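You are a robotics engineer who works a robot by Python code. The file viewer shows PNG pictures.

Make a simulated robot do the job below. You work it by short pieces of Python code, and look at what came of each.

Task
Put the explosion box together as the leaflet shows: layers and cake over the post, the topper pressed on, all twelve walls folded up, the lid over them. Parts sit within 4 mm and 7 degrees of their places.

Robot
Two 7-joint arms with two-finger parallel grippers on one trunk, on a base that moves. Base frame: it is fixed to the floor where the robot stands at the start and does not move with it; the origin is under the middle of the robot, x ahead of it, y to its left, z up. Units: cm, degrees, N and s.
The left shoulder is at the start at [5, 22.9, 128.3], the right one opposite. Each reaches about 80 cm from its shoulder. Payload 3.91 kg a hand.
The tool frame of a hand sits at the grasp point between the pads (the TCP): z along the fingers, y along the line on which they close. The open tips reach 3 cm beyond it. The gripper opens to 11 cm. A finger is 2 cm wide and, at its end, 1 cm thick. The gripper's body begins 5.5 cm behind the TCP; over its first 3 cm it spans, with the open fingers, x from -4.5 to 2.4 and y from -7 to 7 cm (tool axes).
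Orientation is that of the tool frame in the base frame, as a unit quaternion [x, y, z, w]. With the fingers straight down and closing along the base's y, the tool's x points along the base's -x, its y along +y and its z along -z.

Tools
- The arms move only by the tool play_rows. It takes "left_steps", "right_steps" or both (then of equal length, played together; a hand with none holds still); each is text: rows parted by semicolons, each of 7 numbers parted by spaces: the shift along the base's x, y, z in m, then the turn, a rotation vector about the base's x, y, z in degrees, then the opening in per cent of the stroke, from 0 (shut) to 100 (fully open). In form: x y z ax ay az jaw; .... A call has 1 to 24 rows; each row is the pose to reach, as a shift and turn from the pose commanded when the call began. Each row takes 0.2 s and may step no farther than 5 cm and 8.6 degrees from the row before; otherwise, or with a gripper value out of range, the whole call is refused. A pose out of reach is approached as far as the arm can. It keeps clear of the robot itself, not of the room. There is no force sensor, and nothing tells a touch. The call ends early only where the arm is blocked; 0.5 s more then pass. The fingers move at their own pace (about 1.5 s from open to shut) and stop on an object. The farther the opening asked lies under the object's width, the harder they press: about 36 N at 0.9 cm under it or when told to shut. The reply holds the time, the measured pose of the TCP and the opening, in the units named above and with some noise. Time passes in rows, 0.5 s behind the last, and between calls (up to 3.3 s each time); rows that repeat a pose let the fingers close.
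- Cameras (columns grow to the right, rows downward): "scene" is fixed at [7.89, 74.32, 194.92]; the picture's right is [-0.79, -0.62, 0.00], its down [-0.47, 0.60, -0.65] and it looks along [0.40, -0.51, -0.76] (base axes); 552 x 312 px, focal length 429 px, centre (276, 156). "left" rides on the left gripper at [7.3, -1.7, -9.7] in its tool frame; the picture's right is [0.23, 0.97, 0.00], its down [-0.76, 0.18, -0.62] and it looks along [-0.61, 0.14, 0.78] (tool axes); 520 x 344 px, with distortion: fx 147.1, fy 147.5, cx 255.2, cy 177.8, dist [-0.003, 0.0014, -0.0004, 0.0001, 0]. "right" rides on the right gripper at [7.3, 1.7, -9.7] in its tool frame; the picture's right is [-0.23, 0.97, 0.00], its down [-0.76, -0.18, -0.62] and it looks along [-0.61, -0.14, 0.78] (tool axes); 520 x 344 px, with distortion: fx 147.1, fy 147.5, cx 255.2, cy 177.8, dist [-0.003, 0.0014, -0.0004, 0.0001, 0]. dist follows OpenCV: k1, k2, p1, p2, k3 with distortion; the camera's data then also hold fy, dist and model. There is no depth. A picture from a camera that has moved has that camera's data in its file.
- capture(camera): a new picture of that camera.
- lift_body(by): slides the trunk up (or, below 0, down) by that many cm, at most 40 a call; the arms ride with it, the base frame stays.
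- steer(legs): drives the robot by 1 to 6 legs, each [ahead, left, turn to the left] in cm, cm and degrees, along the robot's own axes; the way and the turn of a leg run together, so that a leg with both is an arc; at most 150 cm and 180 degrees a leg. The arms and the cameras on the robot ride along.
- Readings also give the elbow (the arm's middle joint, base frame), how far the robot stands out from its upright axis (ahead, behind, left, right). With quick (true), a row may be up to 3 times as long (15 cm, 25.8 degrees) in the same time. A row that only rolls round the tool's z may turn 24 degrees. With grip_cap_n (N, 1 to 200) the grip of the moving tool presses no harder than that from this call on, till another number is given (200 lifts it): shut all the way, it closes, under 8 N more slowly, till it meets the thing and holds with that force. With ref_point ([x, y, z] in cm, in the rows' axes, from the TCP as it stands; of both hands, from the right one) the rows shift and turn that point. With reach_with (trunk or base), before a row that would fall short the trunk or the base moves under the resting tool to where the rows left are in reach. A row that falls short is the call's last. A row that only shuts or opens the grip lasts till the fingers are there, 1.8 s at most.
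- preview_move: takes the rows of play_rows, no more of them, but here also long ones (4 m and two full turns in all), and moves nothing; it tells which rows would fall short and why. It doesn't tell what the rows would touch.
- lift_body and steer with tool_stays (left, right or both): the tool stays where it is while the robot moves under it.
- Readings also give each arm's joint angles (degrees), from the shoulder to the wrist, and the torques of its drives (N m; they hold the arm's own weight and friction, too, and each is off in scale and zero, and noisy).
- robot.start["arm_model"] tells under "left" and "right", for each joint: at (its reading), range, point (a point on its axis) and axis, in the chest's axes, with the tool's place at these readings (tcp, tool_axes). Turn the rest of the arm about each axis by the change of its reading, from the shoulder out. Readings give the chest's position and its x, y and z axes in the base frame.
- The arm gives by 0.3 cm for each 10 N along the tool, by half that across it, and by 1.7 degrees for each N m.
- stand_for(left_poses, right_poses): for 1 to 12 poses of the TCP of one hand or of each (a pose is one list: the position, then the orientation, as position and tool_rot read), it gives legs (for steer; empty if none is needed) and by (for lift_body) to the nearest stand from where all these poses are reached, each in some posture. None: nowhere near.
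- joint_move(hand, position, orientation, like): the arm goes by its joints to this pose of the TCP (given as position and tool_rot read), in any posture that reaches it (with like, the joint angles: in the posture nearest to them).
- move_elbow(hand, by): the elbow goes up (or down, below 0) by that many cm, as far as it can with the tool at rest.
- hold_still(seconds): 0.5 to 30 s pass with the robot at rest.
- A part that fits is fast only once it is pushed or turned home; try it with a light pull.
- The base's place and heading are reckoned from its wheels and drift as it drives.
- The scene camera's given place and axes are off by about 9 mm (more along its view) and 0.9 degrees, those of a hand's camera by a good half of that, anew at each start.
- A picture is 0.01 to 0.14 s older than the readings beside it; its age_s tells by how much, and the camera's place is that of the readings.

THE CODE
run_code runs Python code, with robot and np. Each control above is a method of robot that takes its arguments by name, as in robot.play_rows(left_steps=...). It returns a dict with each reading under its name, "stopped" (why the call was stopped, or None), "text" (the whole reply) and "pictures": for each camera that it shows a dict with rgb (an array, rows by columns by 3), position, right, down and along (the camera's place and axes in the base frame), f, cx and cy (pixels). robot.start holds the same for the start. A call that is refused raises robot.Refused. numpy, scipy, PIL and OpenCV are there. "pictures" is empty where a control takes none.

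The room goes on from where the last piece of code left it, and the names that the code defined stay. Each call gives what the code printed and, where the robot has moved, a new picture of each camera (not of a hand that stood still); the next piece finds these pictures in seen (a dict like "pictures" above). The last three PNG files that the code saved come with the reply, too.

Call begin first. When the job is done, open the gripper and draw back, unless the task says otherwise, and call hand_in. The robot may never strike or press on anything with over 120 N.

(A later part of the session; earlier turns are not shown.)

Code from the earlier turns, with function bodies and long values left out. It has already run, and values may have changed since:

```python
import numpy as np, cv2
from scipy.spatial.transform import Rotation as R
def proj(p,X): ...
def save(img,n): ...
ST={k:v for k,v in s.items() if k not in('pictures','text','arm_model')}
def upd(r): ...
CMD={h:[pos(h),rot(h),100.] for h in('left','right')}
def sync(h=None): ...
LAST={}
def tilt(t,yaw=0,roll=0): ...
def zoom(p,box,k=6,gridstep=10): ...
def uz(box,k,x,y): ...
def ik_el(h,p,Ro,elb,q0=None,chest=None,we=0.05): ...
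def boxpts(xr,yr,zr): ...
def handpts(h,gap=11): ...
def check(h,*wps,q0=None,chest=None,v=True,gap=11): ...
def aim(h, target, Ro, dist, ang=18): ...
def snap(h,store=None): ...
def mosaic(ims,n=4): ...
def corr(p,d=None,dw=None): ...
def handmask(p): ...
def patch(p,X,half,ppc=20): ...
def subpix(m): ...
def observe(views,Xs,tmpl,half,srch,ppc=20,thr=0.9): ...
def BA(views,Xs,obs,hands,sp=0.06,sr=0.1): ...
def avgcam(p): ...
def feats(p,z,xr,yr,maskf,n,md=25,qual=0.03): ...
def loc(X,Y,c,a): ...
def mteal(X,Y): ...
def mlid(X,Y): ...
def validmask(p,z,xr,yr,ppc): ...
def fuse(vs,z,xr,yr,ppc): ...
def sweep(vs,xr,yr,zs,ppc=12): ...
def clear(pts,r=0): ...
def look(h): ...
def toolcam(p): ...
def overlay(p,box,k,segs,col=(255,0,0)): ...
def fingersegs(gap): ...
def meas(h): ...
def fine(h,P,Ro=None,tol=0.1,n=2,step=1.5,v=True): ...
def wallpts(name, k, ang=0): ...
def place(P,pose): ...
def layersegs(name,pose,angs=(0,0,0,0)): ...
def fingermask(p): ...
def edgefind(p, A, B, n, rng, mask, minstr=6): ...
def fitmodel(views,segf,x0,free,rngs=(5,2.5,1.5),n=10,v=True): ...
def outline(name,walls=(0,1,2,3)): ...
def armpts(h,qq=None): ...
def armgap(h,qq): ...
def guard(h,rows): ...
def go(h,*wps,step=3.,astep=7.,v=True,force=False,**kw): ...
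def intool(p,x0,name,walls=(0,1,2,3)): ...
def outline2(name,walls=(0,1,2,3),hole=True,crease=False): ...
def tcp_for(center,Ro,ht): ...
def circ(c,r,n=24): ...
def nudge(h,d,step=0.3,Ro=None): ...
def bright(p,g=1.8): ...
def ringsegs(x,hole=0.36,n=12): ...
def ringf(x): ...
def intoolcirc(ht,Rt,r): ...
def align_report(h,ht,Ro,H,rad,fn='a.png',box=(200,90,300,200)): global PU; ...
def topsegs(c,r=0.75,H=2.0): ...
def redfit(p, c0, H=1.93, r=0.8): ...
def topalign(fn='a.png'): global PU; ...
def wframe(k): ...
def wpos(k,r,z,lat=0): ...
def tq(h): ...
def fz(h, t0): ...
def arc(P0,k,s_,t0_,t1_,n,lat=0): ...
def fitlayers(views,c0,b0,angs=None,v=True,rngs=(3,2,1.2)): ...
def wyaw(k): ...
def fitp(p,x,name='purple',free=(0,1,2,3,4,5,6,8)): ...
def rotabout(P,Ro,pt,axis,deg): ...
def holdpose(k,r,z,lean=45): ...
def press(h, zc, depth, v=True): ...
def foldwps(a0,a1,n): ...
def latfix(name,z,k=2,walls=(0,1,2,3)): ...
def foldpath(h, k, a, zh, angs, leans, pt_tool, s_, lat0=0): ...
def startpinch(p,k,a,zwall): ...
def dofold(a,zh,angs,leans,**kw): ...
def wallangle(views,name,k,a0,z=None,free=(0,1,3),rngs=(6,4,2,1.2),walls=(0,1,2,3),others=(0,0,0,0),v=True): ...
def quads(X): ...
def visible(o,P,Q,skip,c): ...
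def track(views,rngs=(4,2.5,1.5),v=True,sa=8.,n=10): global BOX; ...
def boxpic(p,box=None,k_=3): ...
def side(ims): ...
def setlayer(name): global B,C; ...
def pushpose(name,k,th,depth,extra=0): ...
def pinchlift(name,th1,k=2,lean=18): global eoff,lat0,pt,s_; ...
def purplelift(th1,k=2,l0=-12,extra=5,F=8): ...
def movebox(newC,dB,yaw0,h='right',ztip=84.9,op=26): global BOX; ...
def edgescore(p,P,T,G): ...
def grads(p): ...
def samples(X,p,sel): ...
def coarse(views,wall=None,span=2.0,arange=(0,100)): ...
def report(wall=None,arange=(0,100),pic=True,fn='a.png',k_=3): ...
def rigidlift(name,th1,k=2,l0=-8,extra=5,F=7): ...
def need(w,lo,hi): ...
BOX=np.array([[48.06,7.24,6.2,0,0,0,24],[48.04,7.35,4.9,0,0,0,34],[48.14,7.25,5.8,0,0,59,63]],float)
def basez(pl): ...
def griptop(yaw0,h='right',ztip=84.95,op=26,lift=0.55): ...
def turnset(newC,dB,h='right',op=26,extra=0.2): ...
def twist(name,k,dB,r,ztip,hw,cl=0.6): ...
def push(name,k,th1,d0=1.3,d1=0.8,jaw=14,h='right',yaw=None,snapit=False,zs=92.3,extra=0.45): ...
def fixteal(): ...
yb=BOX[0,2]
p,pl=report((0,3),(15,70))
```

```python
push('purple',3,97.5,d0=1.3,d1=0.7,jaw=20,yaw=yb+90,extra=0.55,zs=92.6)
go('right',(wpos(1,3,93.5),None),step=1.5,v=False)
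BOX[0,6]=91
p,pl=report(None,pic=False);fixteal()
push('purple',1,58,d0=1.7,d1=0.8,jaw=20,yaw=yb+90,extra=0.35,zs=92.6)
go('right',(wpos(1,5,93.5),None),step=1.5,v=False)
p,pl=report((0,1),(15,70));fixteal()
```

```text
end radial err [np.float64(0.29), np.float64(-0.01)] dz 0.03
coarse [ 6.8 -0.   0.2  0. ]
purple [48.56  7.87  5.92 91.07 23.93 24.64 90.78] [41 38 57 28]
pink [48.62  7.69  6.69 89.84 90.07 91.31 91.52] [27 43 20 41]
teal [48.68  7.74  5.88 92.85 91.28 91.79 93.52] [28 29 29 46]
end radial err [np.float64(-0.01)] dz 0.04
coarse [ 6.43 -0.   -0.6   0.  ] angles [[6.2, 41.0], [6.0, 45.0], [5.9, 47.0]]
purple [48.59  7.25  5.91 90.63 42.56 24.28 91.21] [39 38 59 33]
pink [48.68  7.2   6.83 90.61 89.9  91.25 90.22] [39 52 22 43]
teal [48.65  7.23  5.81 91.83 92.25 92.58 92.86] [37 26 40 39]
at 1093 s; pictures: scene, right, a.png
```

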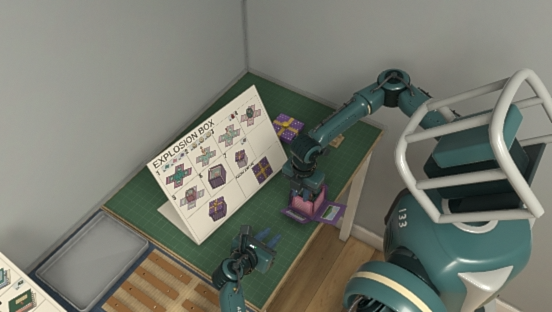

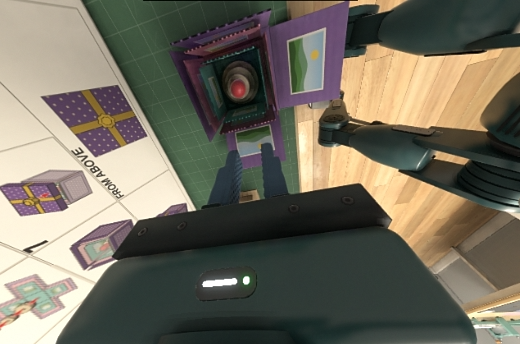

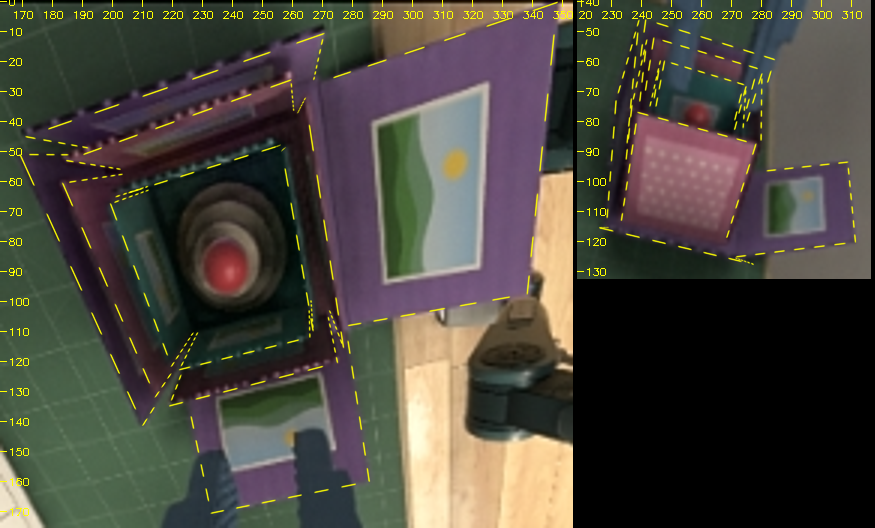

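```python
push('purple',1,97.5,d0=1.3,d1=0.7,jaw=20,yaw=yb+90,extra=0.55,zs=92.6)
go('right',(wpos(1,5,93.5),None),step=1.5,v=False)
BOX[0,4]=91
p,pl=report(None,pic=False);fixteal()
push('purple',2,58,d0=1.7,d1=0.8,jaw=20,yaw=yb+180,extra=0.35,zs=92.6)
go('right',(wpos(2,5,93.5),None),step=1.5,v=False)
p,pl=report((0,2),(15,70));fixteal()
```

```text
end radial err [np.float64(0.04)] dz 0.34
coarse [ 6.59 -0.   -0.    0.  ]
purple [48.57  7.23  6.08 90.76 91.13 24.26 91.12] [39 50 56 38]
pink [48.6   7.14  7.28 91.   91.13 91.65 90.21] [26 16 26 41]
teal [48.66  7.18  6.03 92.31 92.19 92.2  92.47] [41 25 34 41]
end radial err [np.float64(0.06), np.float64(0.07), np.float64(-0.14)] dz -0.05
coarse [ 6.52  0.2  -0.    0.  ] angles [[6.8, 49.0], [6.8, 47.0], [6.5, 45.0]]
purple [48.78  7.21  5.84 90.39 90.78 49.49 90.86] [48 52 39 38]
pink [48.84  7.1   7.22 90.44 90.42 89.32 89.32] [38 26 33 36]
teal [48.88  7.21  6.14 92.53 92.43 91.05 92.07] [39 24 34 35]
at 1116 s; pictures: scene, right, a.png
```

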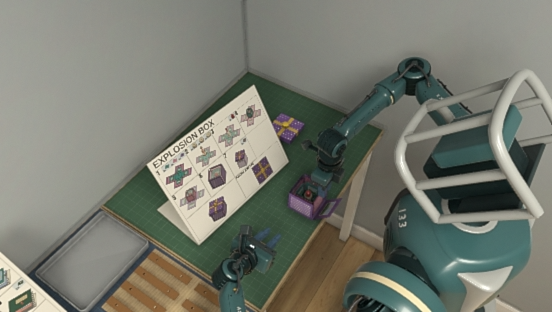

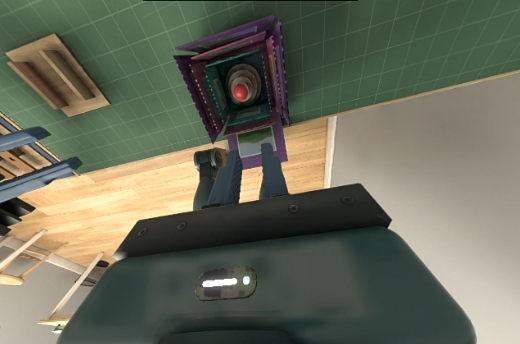

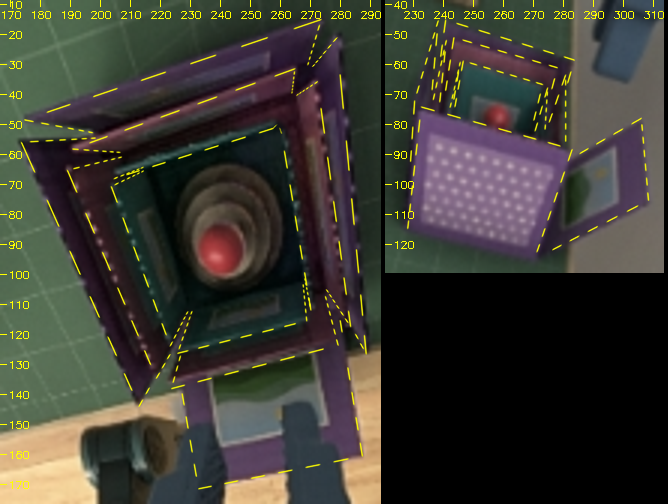

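```python
push('purple',2,97.5,d0=1.3,d1=0.7,jaw=20,yaw=yb+180,extra=0.5,zs=92.6)
go('right',(wpos(2,5,93.5),None),step=1.5,v=False)
BOX[0,5]=91
p,pl=report(None)
save(zoom(bright(p,1.8),(165,5,300,165),6),'b.png');print(ST['right_elbow'])
```

```text
end radial err [np.float64(0.07), np.float64(0.0)] dz -0.05
coarse [ 6.63  0.2  -0.    0.  ]
purple [48.91  7.19  5.91 90.41 90.73 91.35 91.06] [47 51 31 42]
pink [48.95  7.11  7.11 90.32 90.51 91.68 90.33] [39 23 29 42]
teal [48.99  7.2   6.38 92.39 92.26 91.1  92.37] [40 15 35 35]
[37.32, -21.81, 119.11]
at 1126 s; pictures: scene, a.png, b.png
```

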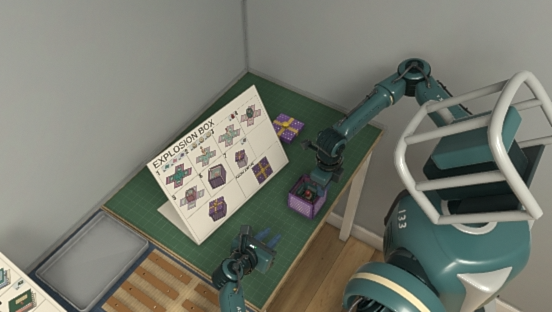

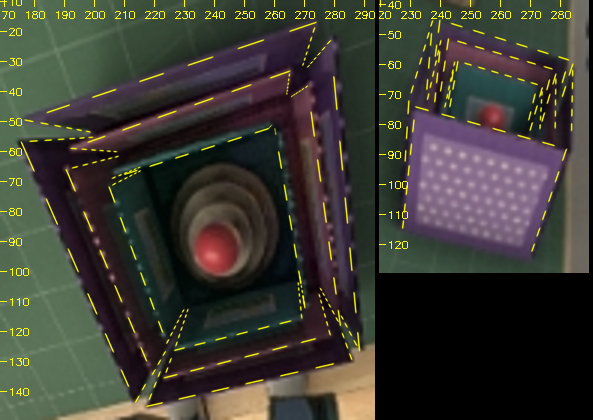

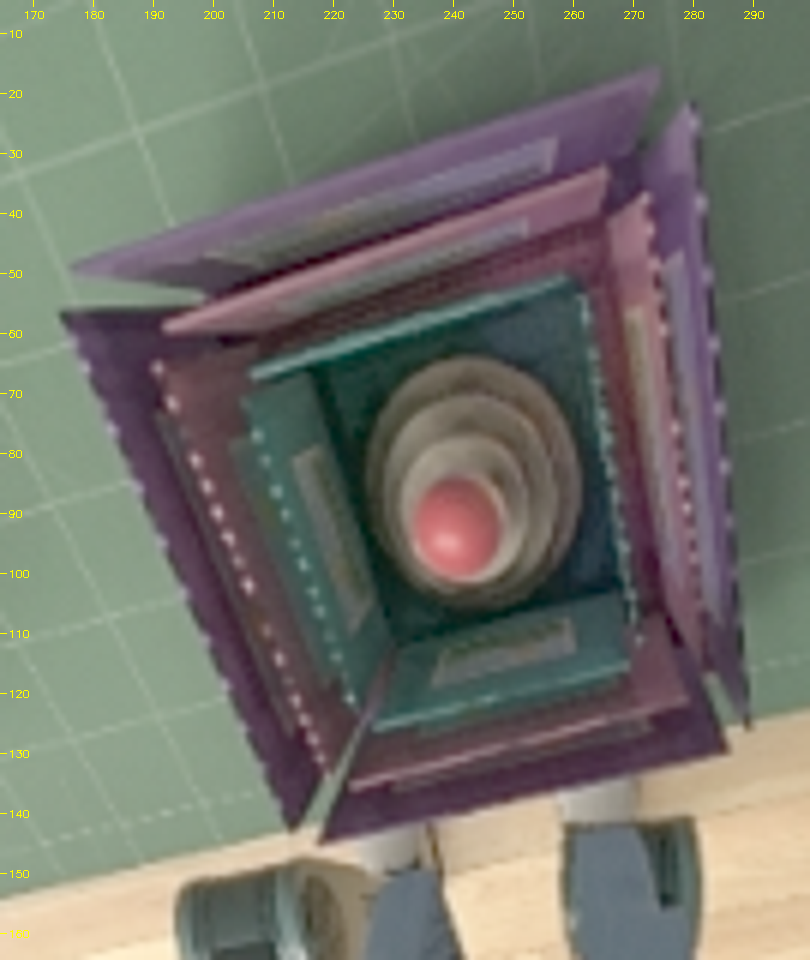

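```python
fixteal()
def tri_top(p):
    pass
go('right',([BOX[0,0],BOX[0,1],93.5],None,21),step=1.5,v=False,grip_cap_n=20)
p=fine('right',[BOX[0,0],BOX[0,1],91.3],tilt(0,yb+180),step=0.8,n=2,tol=0.1)
segs=topsegs([BOX[0,0],BOX[0,1],84.65],0.8,1.95)
uv=proj(p,[[BOX[0,0],BOX[0,1],86]])[0];b2=(int(uv[0]-50),int(uv[1]-50),int(uv[0]+50),int(uv[1]+50))
save(overlay(bright(p,1.6),b2,8,segs,(255,255,0)),'a.png')
```

```text
right at [48.91  7.27 91.29] err [-0.    0.08 -0.01] rerr [-0.11 -0.01  0.05] gap 2.33 elb [38.14, -19.45, 117.86]
at 1129 s; pictures: scene, right, a.png
```

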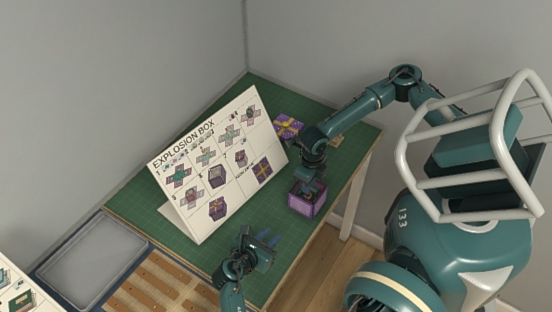

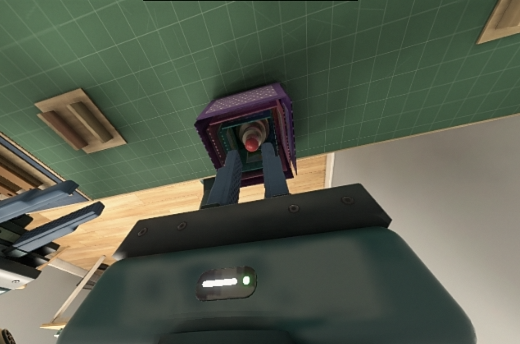

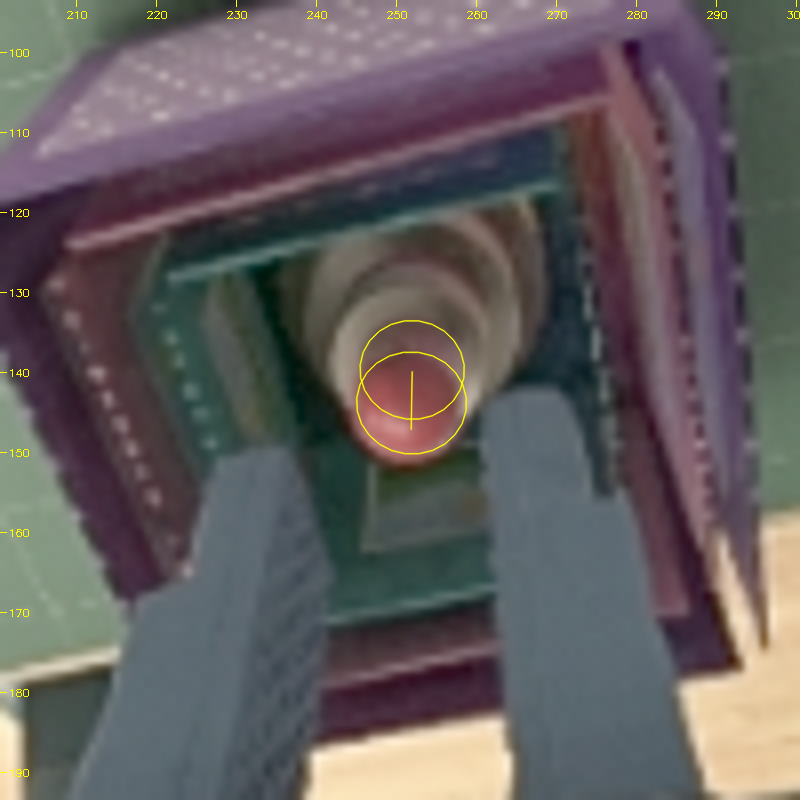

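```python
p=fine('right',[48.9,7.25,88.3],step=0.5,n=1,tol=0.13)
go('right',(None,None,0),grip_cap_n=12,v=False)
p0=meas('right');pl0=meas('left');print('gap',p0['gap'],p0['tp'])
assert abs(p0['gap']-1.55)<0.2
LAST['g']=(CMD['right'][0].copy(),p0['tp'].copy(),yb+180)
nudge('right',[0,0,0.55],step=0.12)
p1=meas('right');pl1=meas('left');print('lifted',p1['tp']-p0['tp'])
bb=(210,30,310,140)
d=np.clip(np.abs(pl0['rgb'].astype(int)-pl1['rgb']).sum(2)*2,0,255).astype(np.uint8)
dd=dict(pl0);dd['rgb']=np.dstack([d]*3)
save(side([zoom(pl0,bb,4),zoom(pl1,bb,4),zoom(dd,bb,4)]),'a.png')
```

```text
right at [48.92  7.26 88.38] err [0.02 0.01 0.08] rerr [-0.11 -0.01  0.16] gap 2.33 elb [38.67, -19.51, 116.34]
gap 1.55 [48.93  7.27 88.38]
lifted [-0.   -0.15  0.55]
at 1134 s; pictures: scene, right, a.png
```

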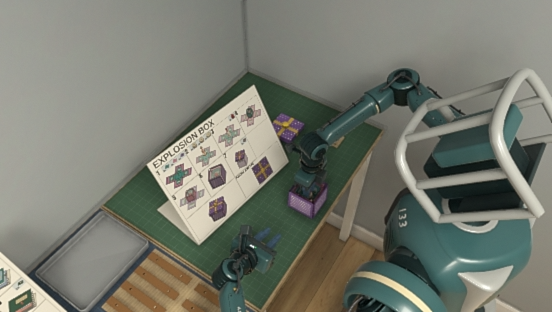

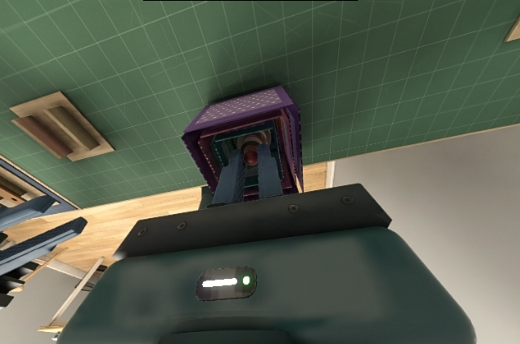

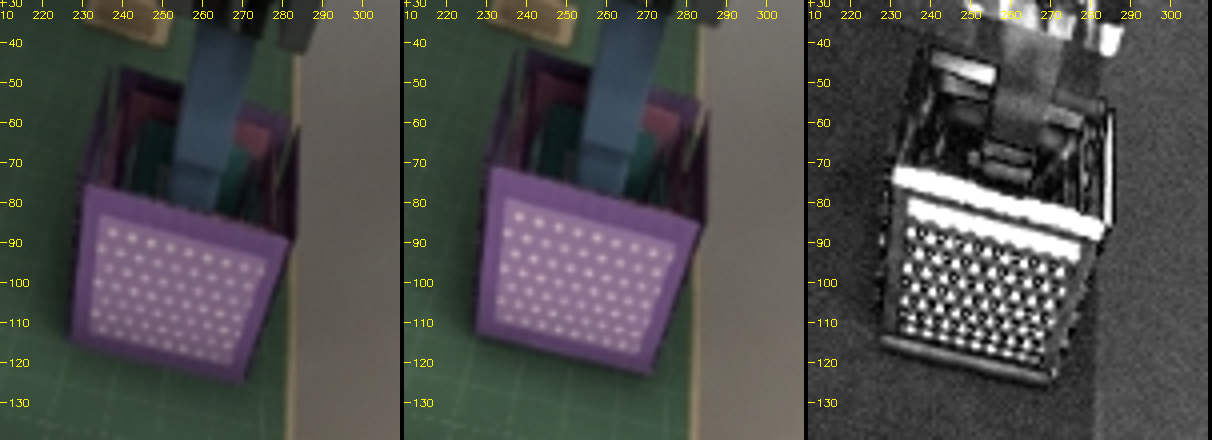

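```python
turnset([52.4,7.3],0,op=21,extra=0)
setlayer('purple')
go('right',(np.r_[CMD['right'][0][:2],93.5],None),step=1.5,v=False)
go('right',(wpos(2,5,93.5),None),step=1.5,v=False)
p,pl=report(None)
save(zoom(bright(p,1.8),(165,5,300,165),6),'b.png');print(ST['right_elbow'])
```

```text
height over start 1.23 rerr [ 0.1 -0.3 -0.1]
STOPPED stopped in row 4 (right hand): the arm was blocked; the commanded pose is now the measured one
time_s: 1144.3
left_position: [46.44, 29.36, 91.21]
left_tool_rot: [0.63, -0.567, 0.394, 0.355]
left_finger_gap: 2.45
left_joint angles: [27.3, 53.2, -44.5, 106.0, -67.4, 50.8, -68.0]
left_joint torques: [8.75, 7.39, 5.39, 4.16, 0.51, -0.43, 0.07]
left_elbow: [19.9, 63.24, 100.92]
right_position: [52.91, 7.55, 89.56]
right_tool_rot: [0.999, 0.052, 0.009, -0.002]
right_finger_gap: 0.0
right_joint angles: [87.9, 26.6, -104.3, 91.3, 87.0, -74.2, -119.9]
right_joint torques: [10.97, -0.96, 3.88, 0.28, 0.26, 0.09, -0.04]
right_elbow: [39.1, -18.14, 116.38]
right joints allow a turn about the tool's z of: [290.0, -50.0]
trunk travel left (down, up): [-40.1, 10.2]
robot x, y, heading: [5.3, 16.34, 0.4]
stands out: [57.7, 29.5, 54.3, 41.7]
chest position: [5.01, 16.56, 117.96]
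chest axes: [[1.0, 0.0092, 0.0011], [-0.0092, 1.0, 0.0], [-0.0011, 0.0, 1.0]]
stopped in row 4 (right hand): the arm was blocked; the commanded pose is now the measured one
right p [52.91  7.55 89.56] err [0.52 0.19 4.01] rerr [ 0.28 -1.02  0.05] gap 0.0 q [  87.9   26.6 -104.3   91.3   87.   -74.2 -119.9] elb [39.1, -18.14, 116.38]
Traceback (most recent call last):
  File "code134", line 14, in turnset
    nudge(h,[0,0,-max(0.08,dz-0.08) if i==0 else -max(0.06,dz)],step=0.08);p=meas(h)
    ~~~~~^^^^^^^^^^^^^^^^^^^^^^^^^^^^^^^^^^^^^^^^^^^^^^^^^^^^^^^^^^^^^^^^^
  File "code49", line 2, in nudge
    def nudge(h,d,step=0.3,Ro=None): go(h,(CMD[h][0]+np.array(d,float),Ro),step=step,v=False)
                                     ~~^^^^^^^^^^^^^^^^^^^^^^^^^^^^^^^^^^^^^^^^^^^^^^^^^^^^^^
  File "code46", line 27, in go
    return playrows(h,rows,v,**kw)
  File "code4", line 60, in playrows
    print('STOPPED',r['stopped']);print(r['text']);show(h);sync(h);raise RuntimeError('stopped')
                                                                   ^^^^^^^^^^^^^^^^^^^^^^^^^^^^^
RuntimeError: stopped
at 1144 s; pictures: scene, right
```

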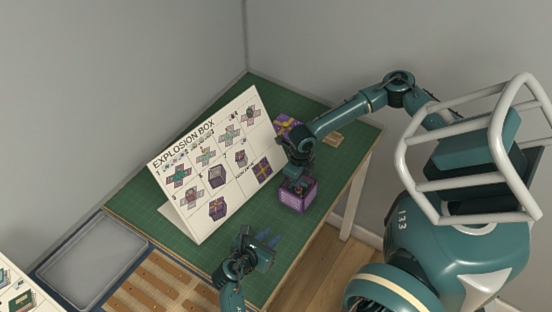

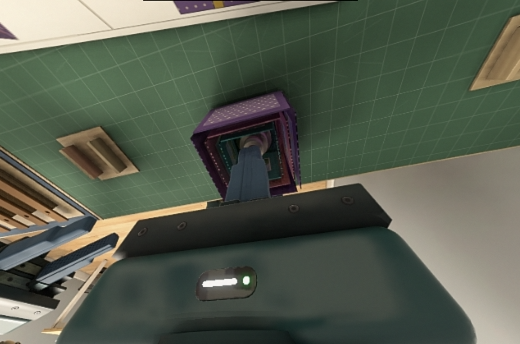

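```python
print(CMD['right'][0],tq('right'))
CMD['right'][1]=tilt(0,yb+180)
go('right',(np.r_[CMD['right'][0][:2],93.5],None,0),step=0.8)
BOX[:,0]+=52.6-BOX[0,0];BOX[:,1]+=7.35-BOX[0,1]
setlayer('purple')
go('right',(wpos(2,5,93.5),None),step=1.5,v=False)
p,pl=report(None)
save(zoom(bright(p,1.8),(165,5,300,165),6),'b.png');print(ST['right_elbow'])
```

```text
[52.91  7.55 89.56] [10.97 -0.96  3.88  0.28  0.26  0.09 -0.04]
right p [52.94  7.46 93.09] err [ 0.03 -0.09 -0.41] rerr [ 0.28 -0.9   0.05] gap 0.0 q [  90.9   27.5 -101.9   93.2   89.5  -77.8 -119.7] elb [38.74, -18.66, 118.24]
coarse [ 6.65 -0.    0.2   0.  ]
purple [52.46  7.56  6.17 90.63 92.2  93.56 90.6 ] [38 47 28 37]
pink [52.52  7.48  7.38 90.54 92.22 93.26 89.77] [42 18 37 46]
teal [52.54  7.44  5.88 92.07 92.82 93.12 93.06] [32 23 40 45]
[37.53, -21.11, 118.63]
at 1147 s; pictures: scene, right, a.png, b.png
```

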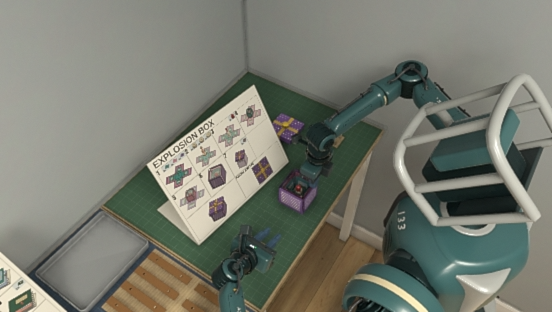

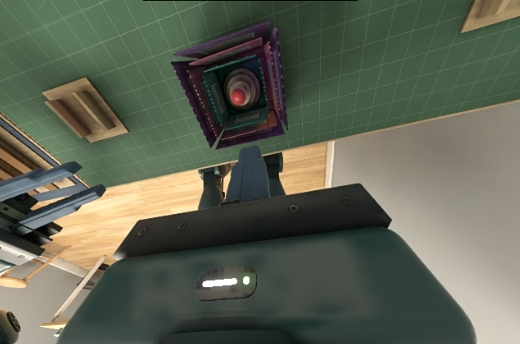

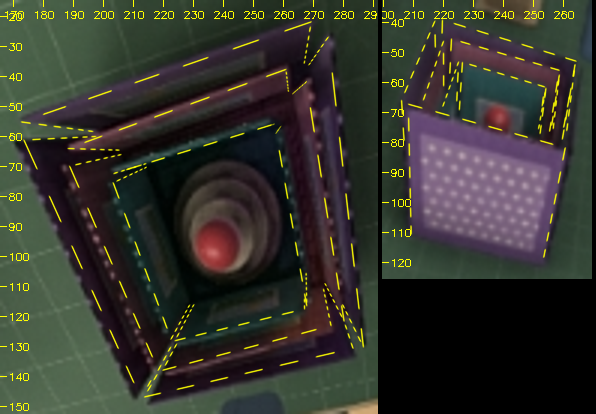

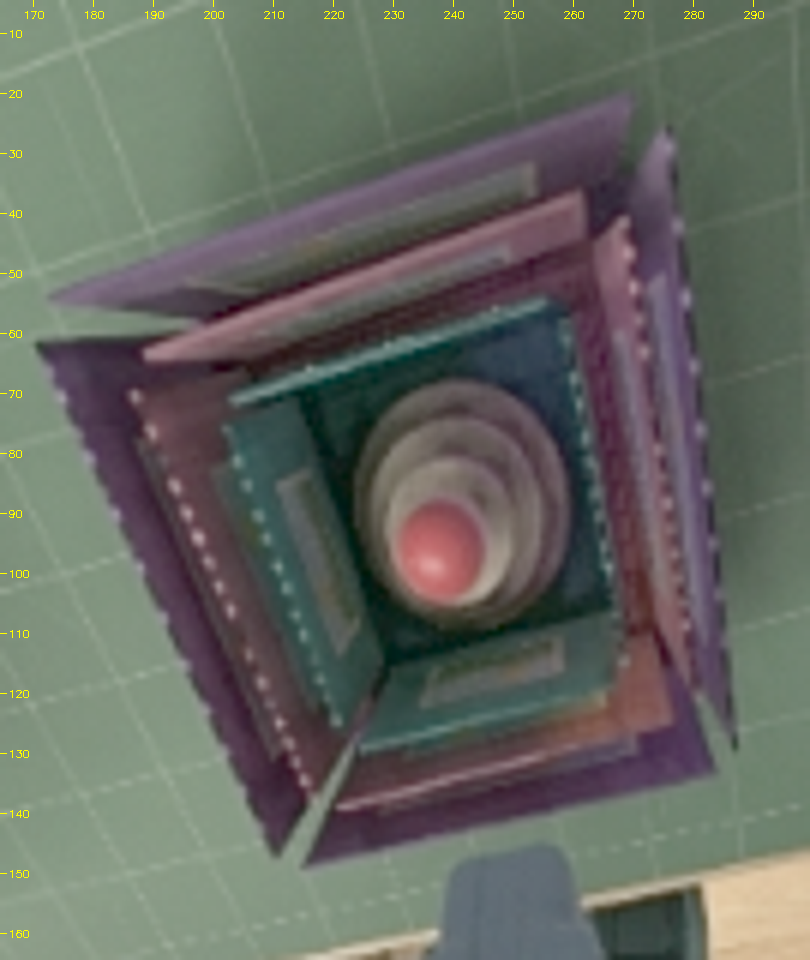

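```python
BOX[0,3:]=91;BOX[1,3:]=90.7;fixteal()
track([p,pl],rngs=(2,1.5),sa=1.0);fixteal()
cx,cy=BOX[0,:2]
go('right',([cx,cy,93.5],tilt(0,yb+180),21),step=1.5,v=False,grip_cap_n=20)
go('right',(None,None,21),v=False)
p=fine('right',[cx,cy,91.3],tilt(0,yb+180),step=0.8,n=2,tol=0.1)
segs=topsegs([cx,cy,84.65],0.8,1.95)
uv=proj(p,[[cx,cy,86]])[0];b2=(int(uv[0]-50),int(uv[1]-50),int(uv[0]+50),int(uv[1]+50))
save(overlay(bright(p,1.6),b2,8,segs,(255,255,0)),'a.png')
```

```text
purple [52.46  7.53  6.07 90.5  90.72 91.94 91.32] [30 51 33 36]
pink [52.53  7.44  7.33 90.32 90.67 91.91 90.36] [43 25 37 44]
teal [52.54  7.42  5.72 92.05 91.58 91.89 92.98] [30 24 31 47]
right at [52.45  7.55 91.37] err [-0.01  0.01  0.07] rerr [ 0.36 -0.21  0.05] gap 2.29 elb [38.9, -18.75, 116.92]
at 1151 s; pictures: scene, right, a.png
```

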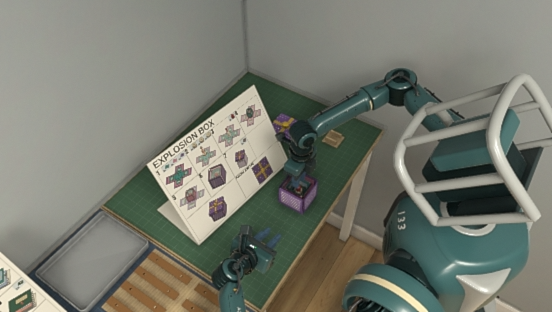

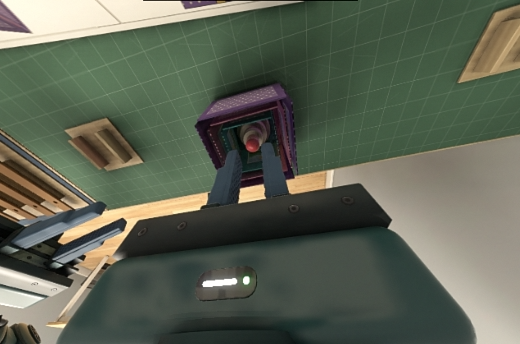

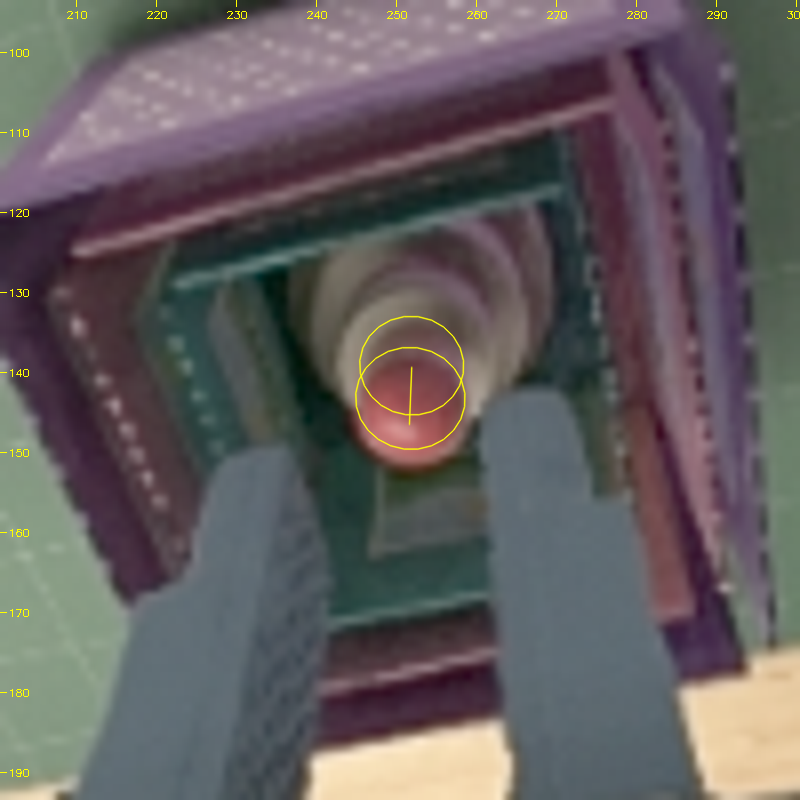

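```python
p=fine('right',[cx-0.05,cy,87.95],step=0.5,n=1,tol=0.13)
go('right',(None,None,0),grip_cap_n=12,v=False)
p0=meas('right');pl0=meas('left');print('gap',p0['gap'],p0['tp'])
assert abs(p0['gap']-1.55)<0.2
Pg=CMD['right'][0].copy()
nudge('right',[0,0,0.45],step=0.12)
p1=meas('right');pl1=meas('left');print('lifted',p1['tp']-p0['tp'],p1['gap'])
go('right',(Pg,None),step=0.09,v=False)
p2=meas('right');print('back',p2['tp']-p0['tp'],p2['gap'])
go('right',(None,None,21),v=False)
go('right',(np.r_[Pg[:2],93.5],None),step=1.0,v=False)
bb=(190,25,290,135)
d=np.clip(np.abs(pl0['rgb'].astype(int)-pl1['rgb']).sum(2)*2,0,255).astype(np.uint8)
dd=dict(pl0);dd['rgb']=np.dstack([d]*3)
save(side([zoom(pl0,bb,4),zoom(pl1,bb,4),zoom(dd,bb,4)]),'c.png')
setlayer('purple')
go('right',(wpos(2,5,93.5),None),step=1.5,v=False)
p,pl=report(None)
save(zoom(bright(p,1.8),(165,5,300,165),6),'b.png')
```

```text
right at [52.4   7.52 88.  ] err [-0.01 -0.02  0.05] rerr [ 0.35 -0.1   0.05] gap 2.29 elb [39.13, -18.0, 116.18]
gap 1.56 [52.39  7.52 88.  ]
lifted [-0.04  0.12  0.42] 1.55
back [-0.02 -0.08  0.08] 1.55
coarse [ 6.66 -0.   -0.2   0.  ]
purple [52.37  7.47  6.39 90.59 92.01 93.5  90.66] [42 52 30 44]
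pink [52.42  7.43  7.35 90.37 92.2  93.25 89.59] [43 19 37 44]
teal [52.57  7.45  6.42 93.14 93.15 92.04 92.52] [40 25 40 40]
at 1159 s; pictures: scene, right, c.png, a.png, b.png
```

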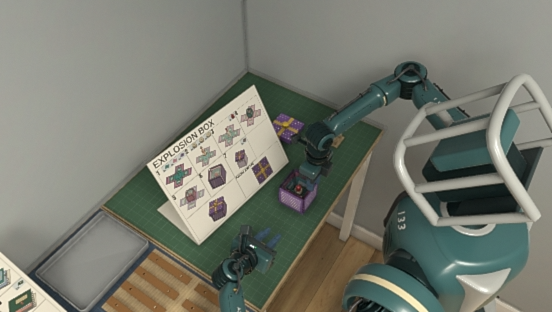

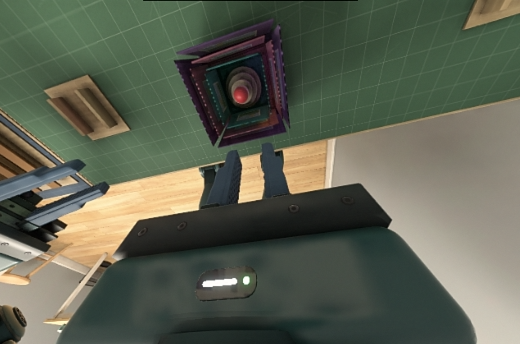

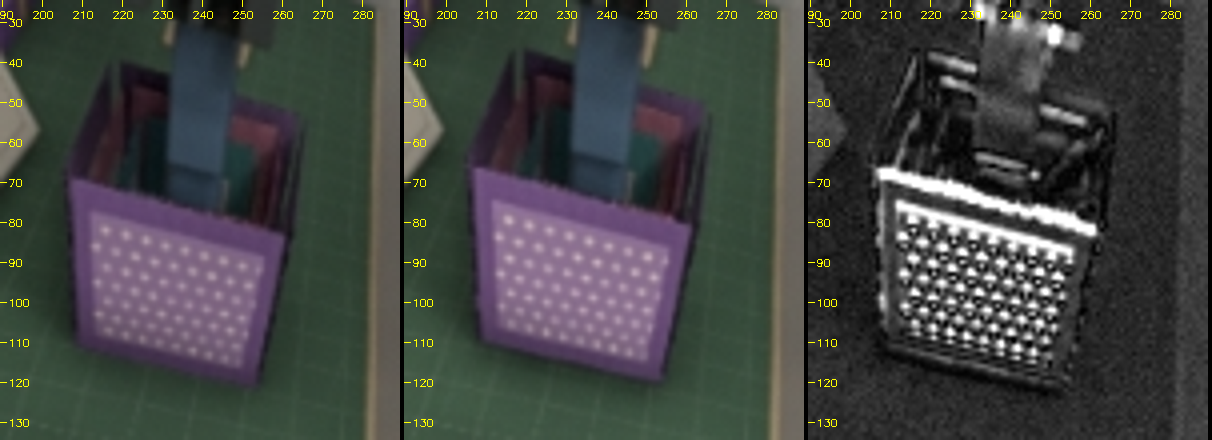

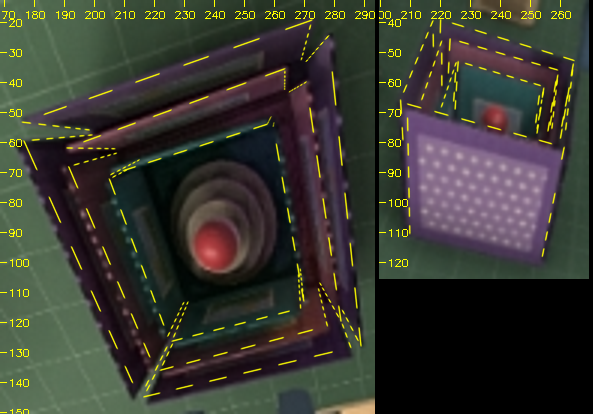

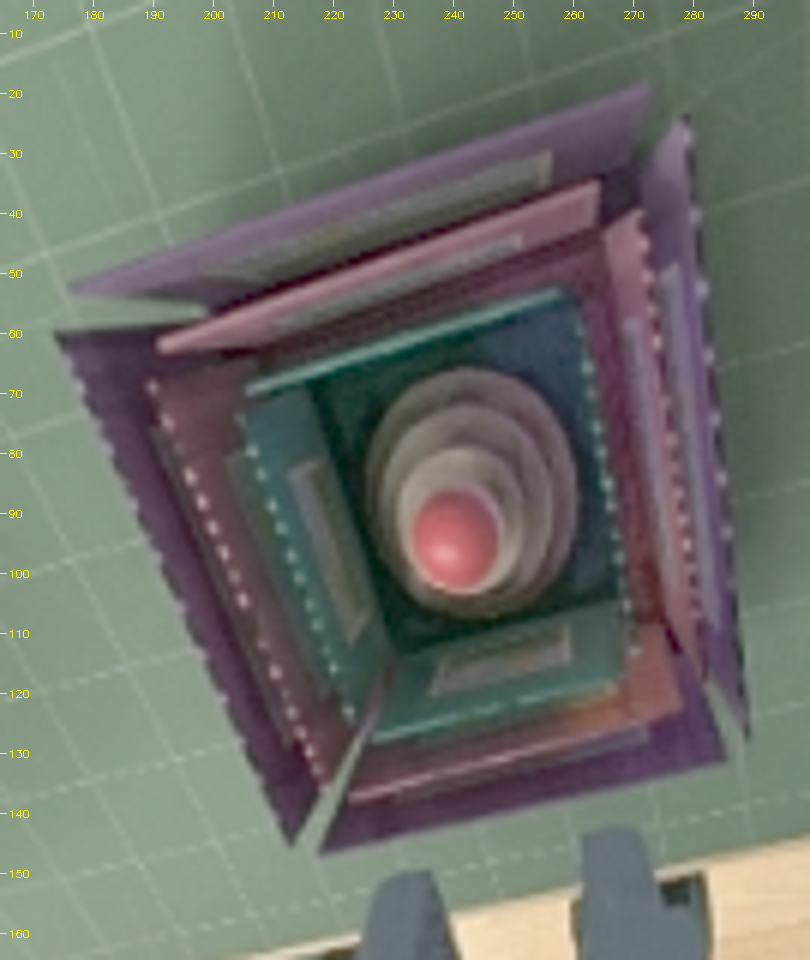

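```python
go('right',([48,7,98],None),step=2,v=False)
go('right',([50,4,98],tilt(0,96)),step=2,astep=8,v=False)
go('right',([51,3,98],tilt(0,6),100),step=2,astep=8,grip_cap_n=20)
go('left',([41,30,92],None),step=2)
r=upd(robot.steer(legs=[[10,0,0]]));print(r['stopped'],ST['robot x, y, heading']);sync()
CMD['right'][1]=tilt(0,6)
print(ST['right_elbow'],ST['chest position'])
_=check('right',([66,-13,96],tilt(0,6)),([74,-13.5,92],None),([74,-13.5,83.7],None))
```

```text
right p [50.91  2.88 97.91] err [-0.09 -0.12 -0.09] rerr [-0.23  0.1  -0.16] gap 10.98 q [  98.5   36.3 -103.3  101.5   95.1  -80.8   58.7] elb [36.37, -22.69, 121.68]
left p [40.97 29.81 92.12] err [-0.03 -0.19  0.12] rerr [0.15 0.03 0.  ] gap 2.45 q [ 19.6  61.6 -42.8 117.7 -66.8  44.4 -67.3] elb [16.59, 65.96, 103.82]
None [15.15, 16.71, 0.6]
[46.36, -22.89, 121.81] [15.06, 16.51, 118.38]
check right hand(leaf,rwall,bwall,table) [ 2.58 13.86 26.29  0.7 ] arm [ 4.83  2.53 25.82 17.2 ] ikerr 0.0 q [  80.   33. -105.   53.   96.  -69.   14.] elb [ 47. -21. 113.]
at 1169 s; pictures: scene, right, left
```

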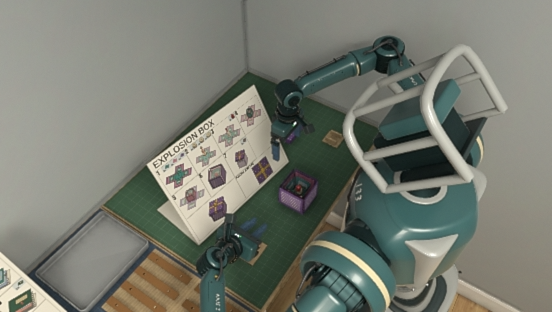

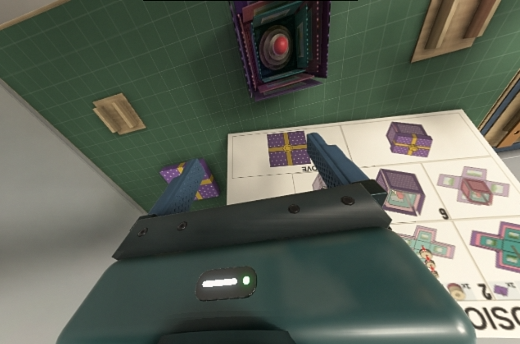

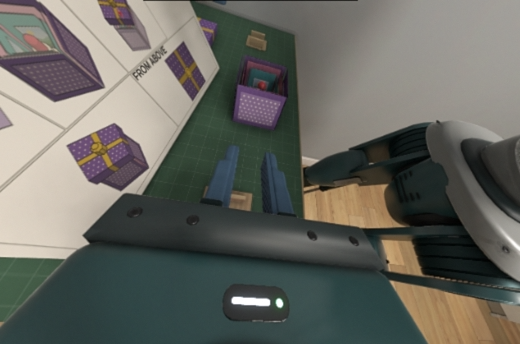

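```python
_=check('right',([66,-3,99],tilt(0,6)),([68.5,-12.5,99],None),([74,-13.8,94],None))
_=check('right',([67,-3,101],tilt(0,6)),([69.5,-12.5,101],None),([74,-13.8,96],None))
go('right',([66,-3,99],tilt(0,6)),step=2)
go('right',([67.5,-8,99],tilt(0,6)),step=2)
go('right',([68.5,-12.8,98],tilt(0,6)),step=2)
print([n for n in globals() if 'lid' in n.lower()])
```

```text
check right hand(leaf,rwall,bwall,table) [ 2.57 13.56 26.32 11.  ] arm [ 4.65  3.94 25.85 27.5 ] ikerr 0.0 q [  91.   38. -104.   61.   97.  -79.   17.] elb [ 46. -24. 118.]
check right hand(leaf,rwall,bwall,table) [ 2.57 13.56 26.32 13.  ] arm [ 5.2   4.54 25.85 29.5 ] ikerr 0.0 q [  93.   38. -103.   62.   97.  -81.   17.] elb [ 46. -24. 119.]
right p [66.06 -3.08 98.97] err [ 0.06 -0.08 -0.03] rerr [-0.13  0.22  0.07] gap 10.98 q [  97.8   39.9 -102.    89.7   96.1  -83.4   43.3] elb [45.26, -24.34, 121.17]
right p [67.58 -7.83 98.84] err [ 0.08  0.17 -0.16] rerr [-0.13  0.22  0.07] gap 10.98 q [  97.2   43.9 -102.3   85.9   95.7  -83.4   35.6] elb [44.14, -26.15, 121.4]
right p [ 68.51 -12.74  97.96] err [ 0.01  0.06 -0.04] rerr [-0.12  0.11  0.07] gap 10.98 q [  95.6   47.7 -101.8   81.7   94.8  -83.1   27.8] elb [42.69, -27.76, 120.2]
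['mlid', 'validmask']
at 1172 s; pictures: scene, right
```

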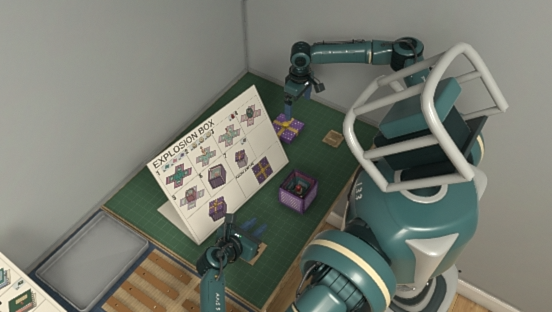

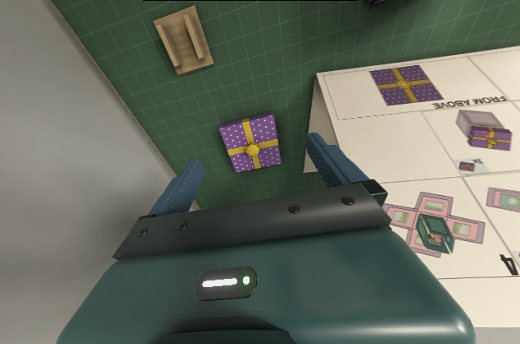

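```python
def sq(c,a,yaw,z):
    Rz=R.from_euler('z',yaw,degrees=True);return Rz.apply(np.array([[a,a,0],[-a,a,0],[-a,-a,0],[a,-a,0]]))+[c[0],c[1],z]
def lidsegs(x):
    T=sq(x[:2],x[3],x[2],x[4]);Bt=sq(x[:2],x[3],x[2],x[4]-1.96)
    return [(T[0],T[1]),(T[2],T[3]),(T[3],T[0]),(Bt[1],Bt[2])]
p1=meas('right')
go('right',([73.5,-14.0,90.5],tilt(0,6)),step=1.5)
p2=meas('right')
x0=[74,-13.5,6,4.965,81.96]
xl=fitmodel([p1,p2],lidsegs,x0,[0,1,2],rngs=(6,3,1.5))
xa=fitmodel([p2],lidsegs,xl,[0,1,2],rngs=(3,1.5))
uv=proj(p2,[[74,-13.5,82]])[0];b2=(int(uv[0]-75),int(uv[1]-60),int(uv[0]+75),int(uv[1]+50))
T=sq(xa[:2],xa[3],xa[2],xa[4]);Bt=sq(xa[:2],xa[3],xa[2],80)
save(overlay(p2,b2,6,[np.r_[T,T[:1]],Bt[1:3]],(255,255,0)),'a.png')
```

```text
right p [ 73.67 -13.88  90.23] err [ 0.17  0.12 -0.27] rerr [-0.13  0.22  0.07] gap 10.98 q [  88.6   37.7 -105.    60.9   96.8  -75.9   17. ] elb [46.09, -23.44, 116.52]
fit [ 74.21 -13.51   6.31   4.96  81.96] n 82 med 0.34
fit [ 74.21 -13.5    6.34   4.96  81.96] n 43 med 0.17
at 1174 s; pictures: scene, right, a.png
```

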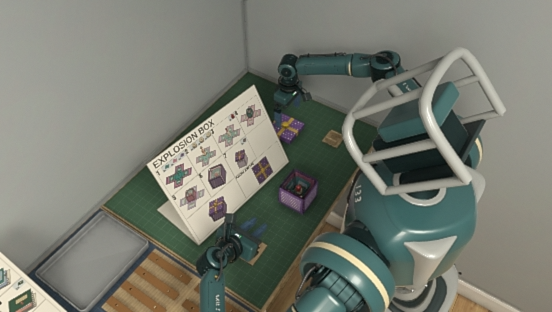

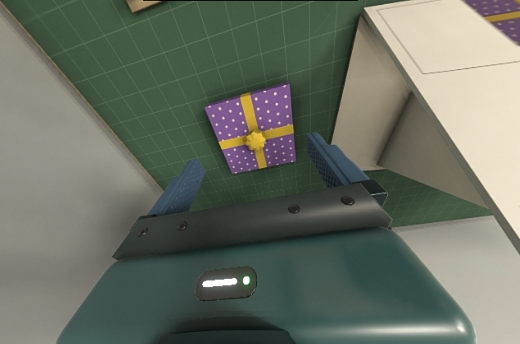

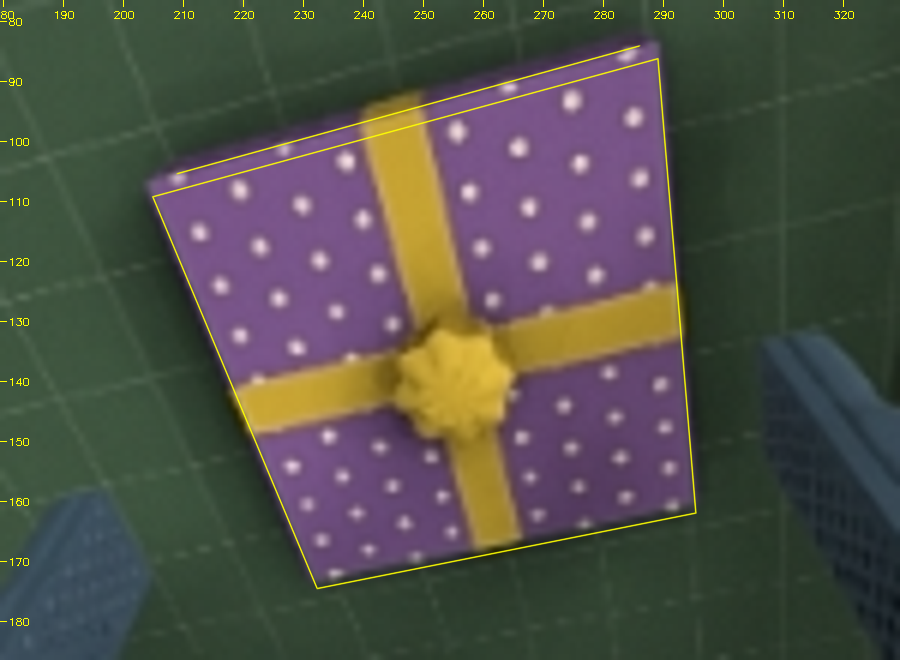

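```python
def lidtop(x):
    T=sq(x[:2],x[3],x[2],x[4]);return [(T[i],T[(i+1)%4]) for i in range(4)]
xa=fitmodel([p2],lidtop,[73.95,-13.52,6.3,4.965,81.96],[0,1,2],rngs=(1.5,1.2))
xb=fitmodel([p2],lidtop,xa,[0,1,2,4],rngs=(1.5,1.2))
p3=fine('right',[xa[0],xa[1],85.6],tilt(0,xa[2]),step=1.0,n=2,tol=0.1)
xc=fitmodel([p3],lidtop,xa,[0,1,2],rngs=(2,1.2))
print('hand minus lid',p3['tp'][:2]-xc[:2])
uv=proj(p3,[[74,-13.5,82]])[0];b2=(int(uv[0]-90),int(uv[1]-80),int(uv[0]+90),int(uv[1]+50))
T=sq(xc[:2],xc[3],xc[2],xc[4])
save(overlay(p3,b2,5,[np.r_[T,T[:1]]],(255,255,0)),'a.png')
```

```text
fit [ 73.95 -13.53   6.35   4.96  81.96] n 43 med 0.17
fit [ 73.92 -13.53   6.33   4.96  82.06] n 44 med 0.06
right at [ 74.02 -13.49  85.7 ] err [0.07 0.04 0.1 ] rerr [-0.24  0.1   0.19] gap 10.98 elb [47.05, -21.87, 113.78]
fit [ 73.97 -13.53   6.22   4.96  81.96] n 43 med 0.3
hand minus lid [0.05 0.04]
at 1176 s; pictures: scene, right, a.png
```

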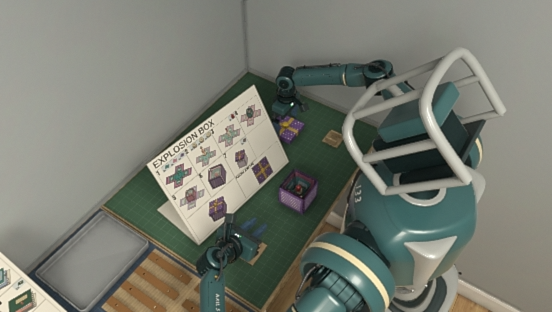

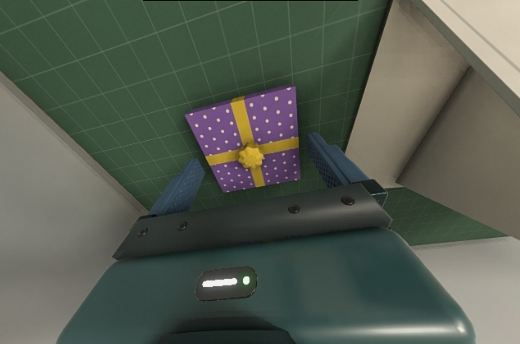

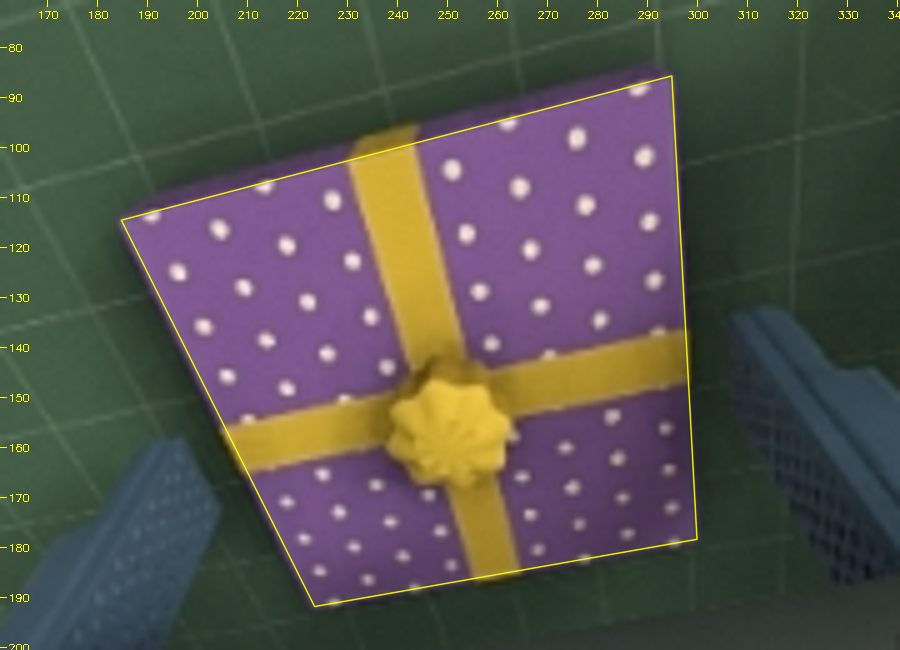

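```python
p4=fine('right',[73.93,-13.53,83.5],None,step=0.6,n=1,tol=0.12)
go('right',(None,None,84),grip_cap_n=8,v=False)
p5=meas('right');print('gap',p5['gap'],p5['tp'])
assert abs(p5['gap']-10)<0.25
nudge('right',[0,0,3.0],step=0.5)
p6=meas('right');print('gap',p6['gap'],p6['tp'])
save(side([zoom(p5,(160,70,340,220),3),zoom(p6,(160,70,340,220),3)]),'a.png')
```

```text
right at [ 73.92 -13.4   83.47] err [-0.01  0.13 -0.03] rerr [-0.24  0.1   0.19] gap 10.98 elb [46.87, -21.32, 112.66]
gap 10.02 [ 73.96 -13.5   83.54]
gap 10.02 [ 73.86 -13.38  86.56]
at 1180 s; pictures: scene, right, a.png
```

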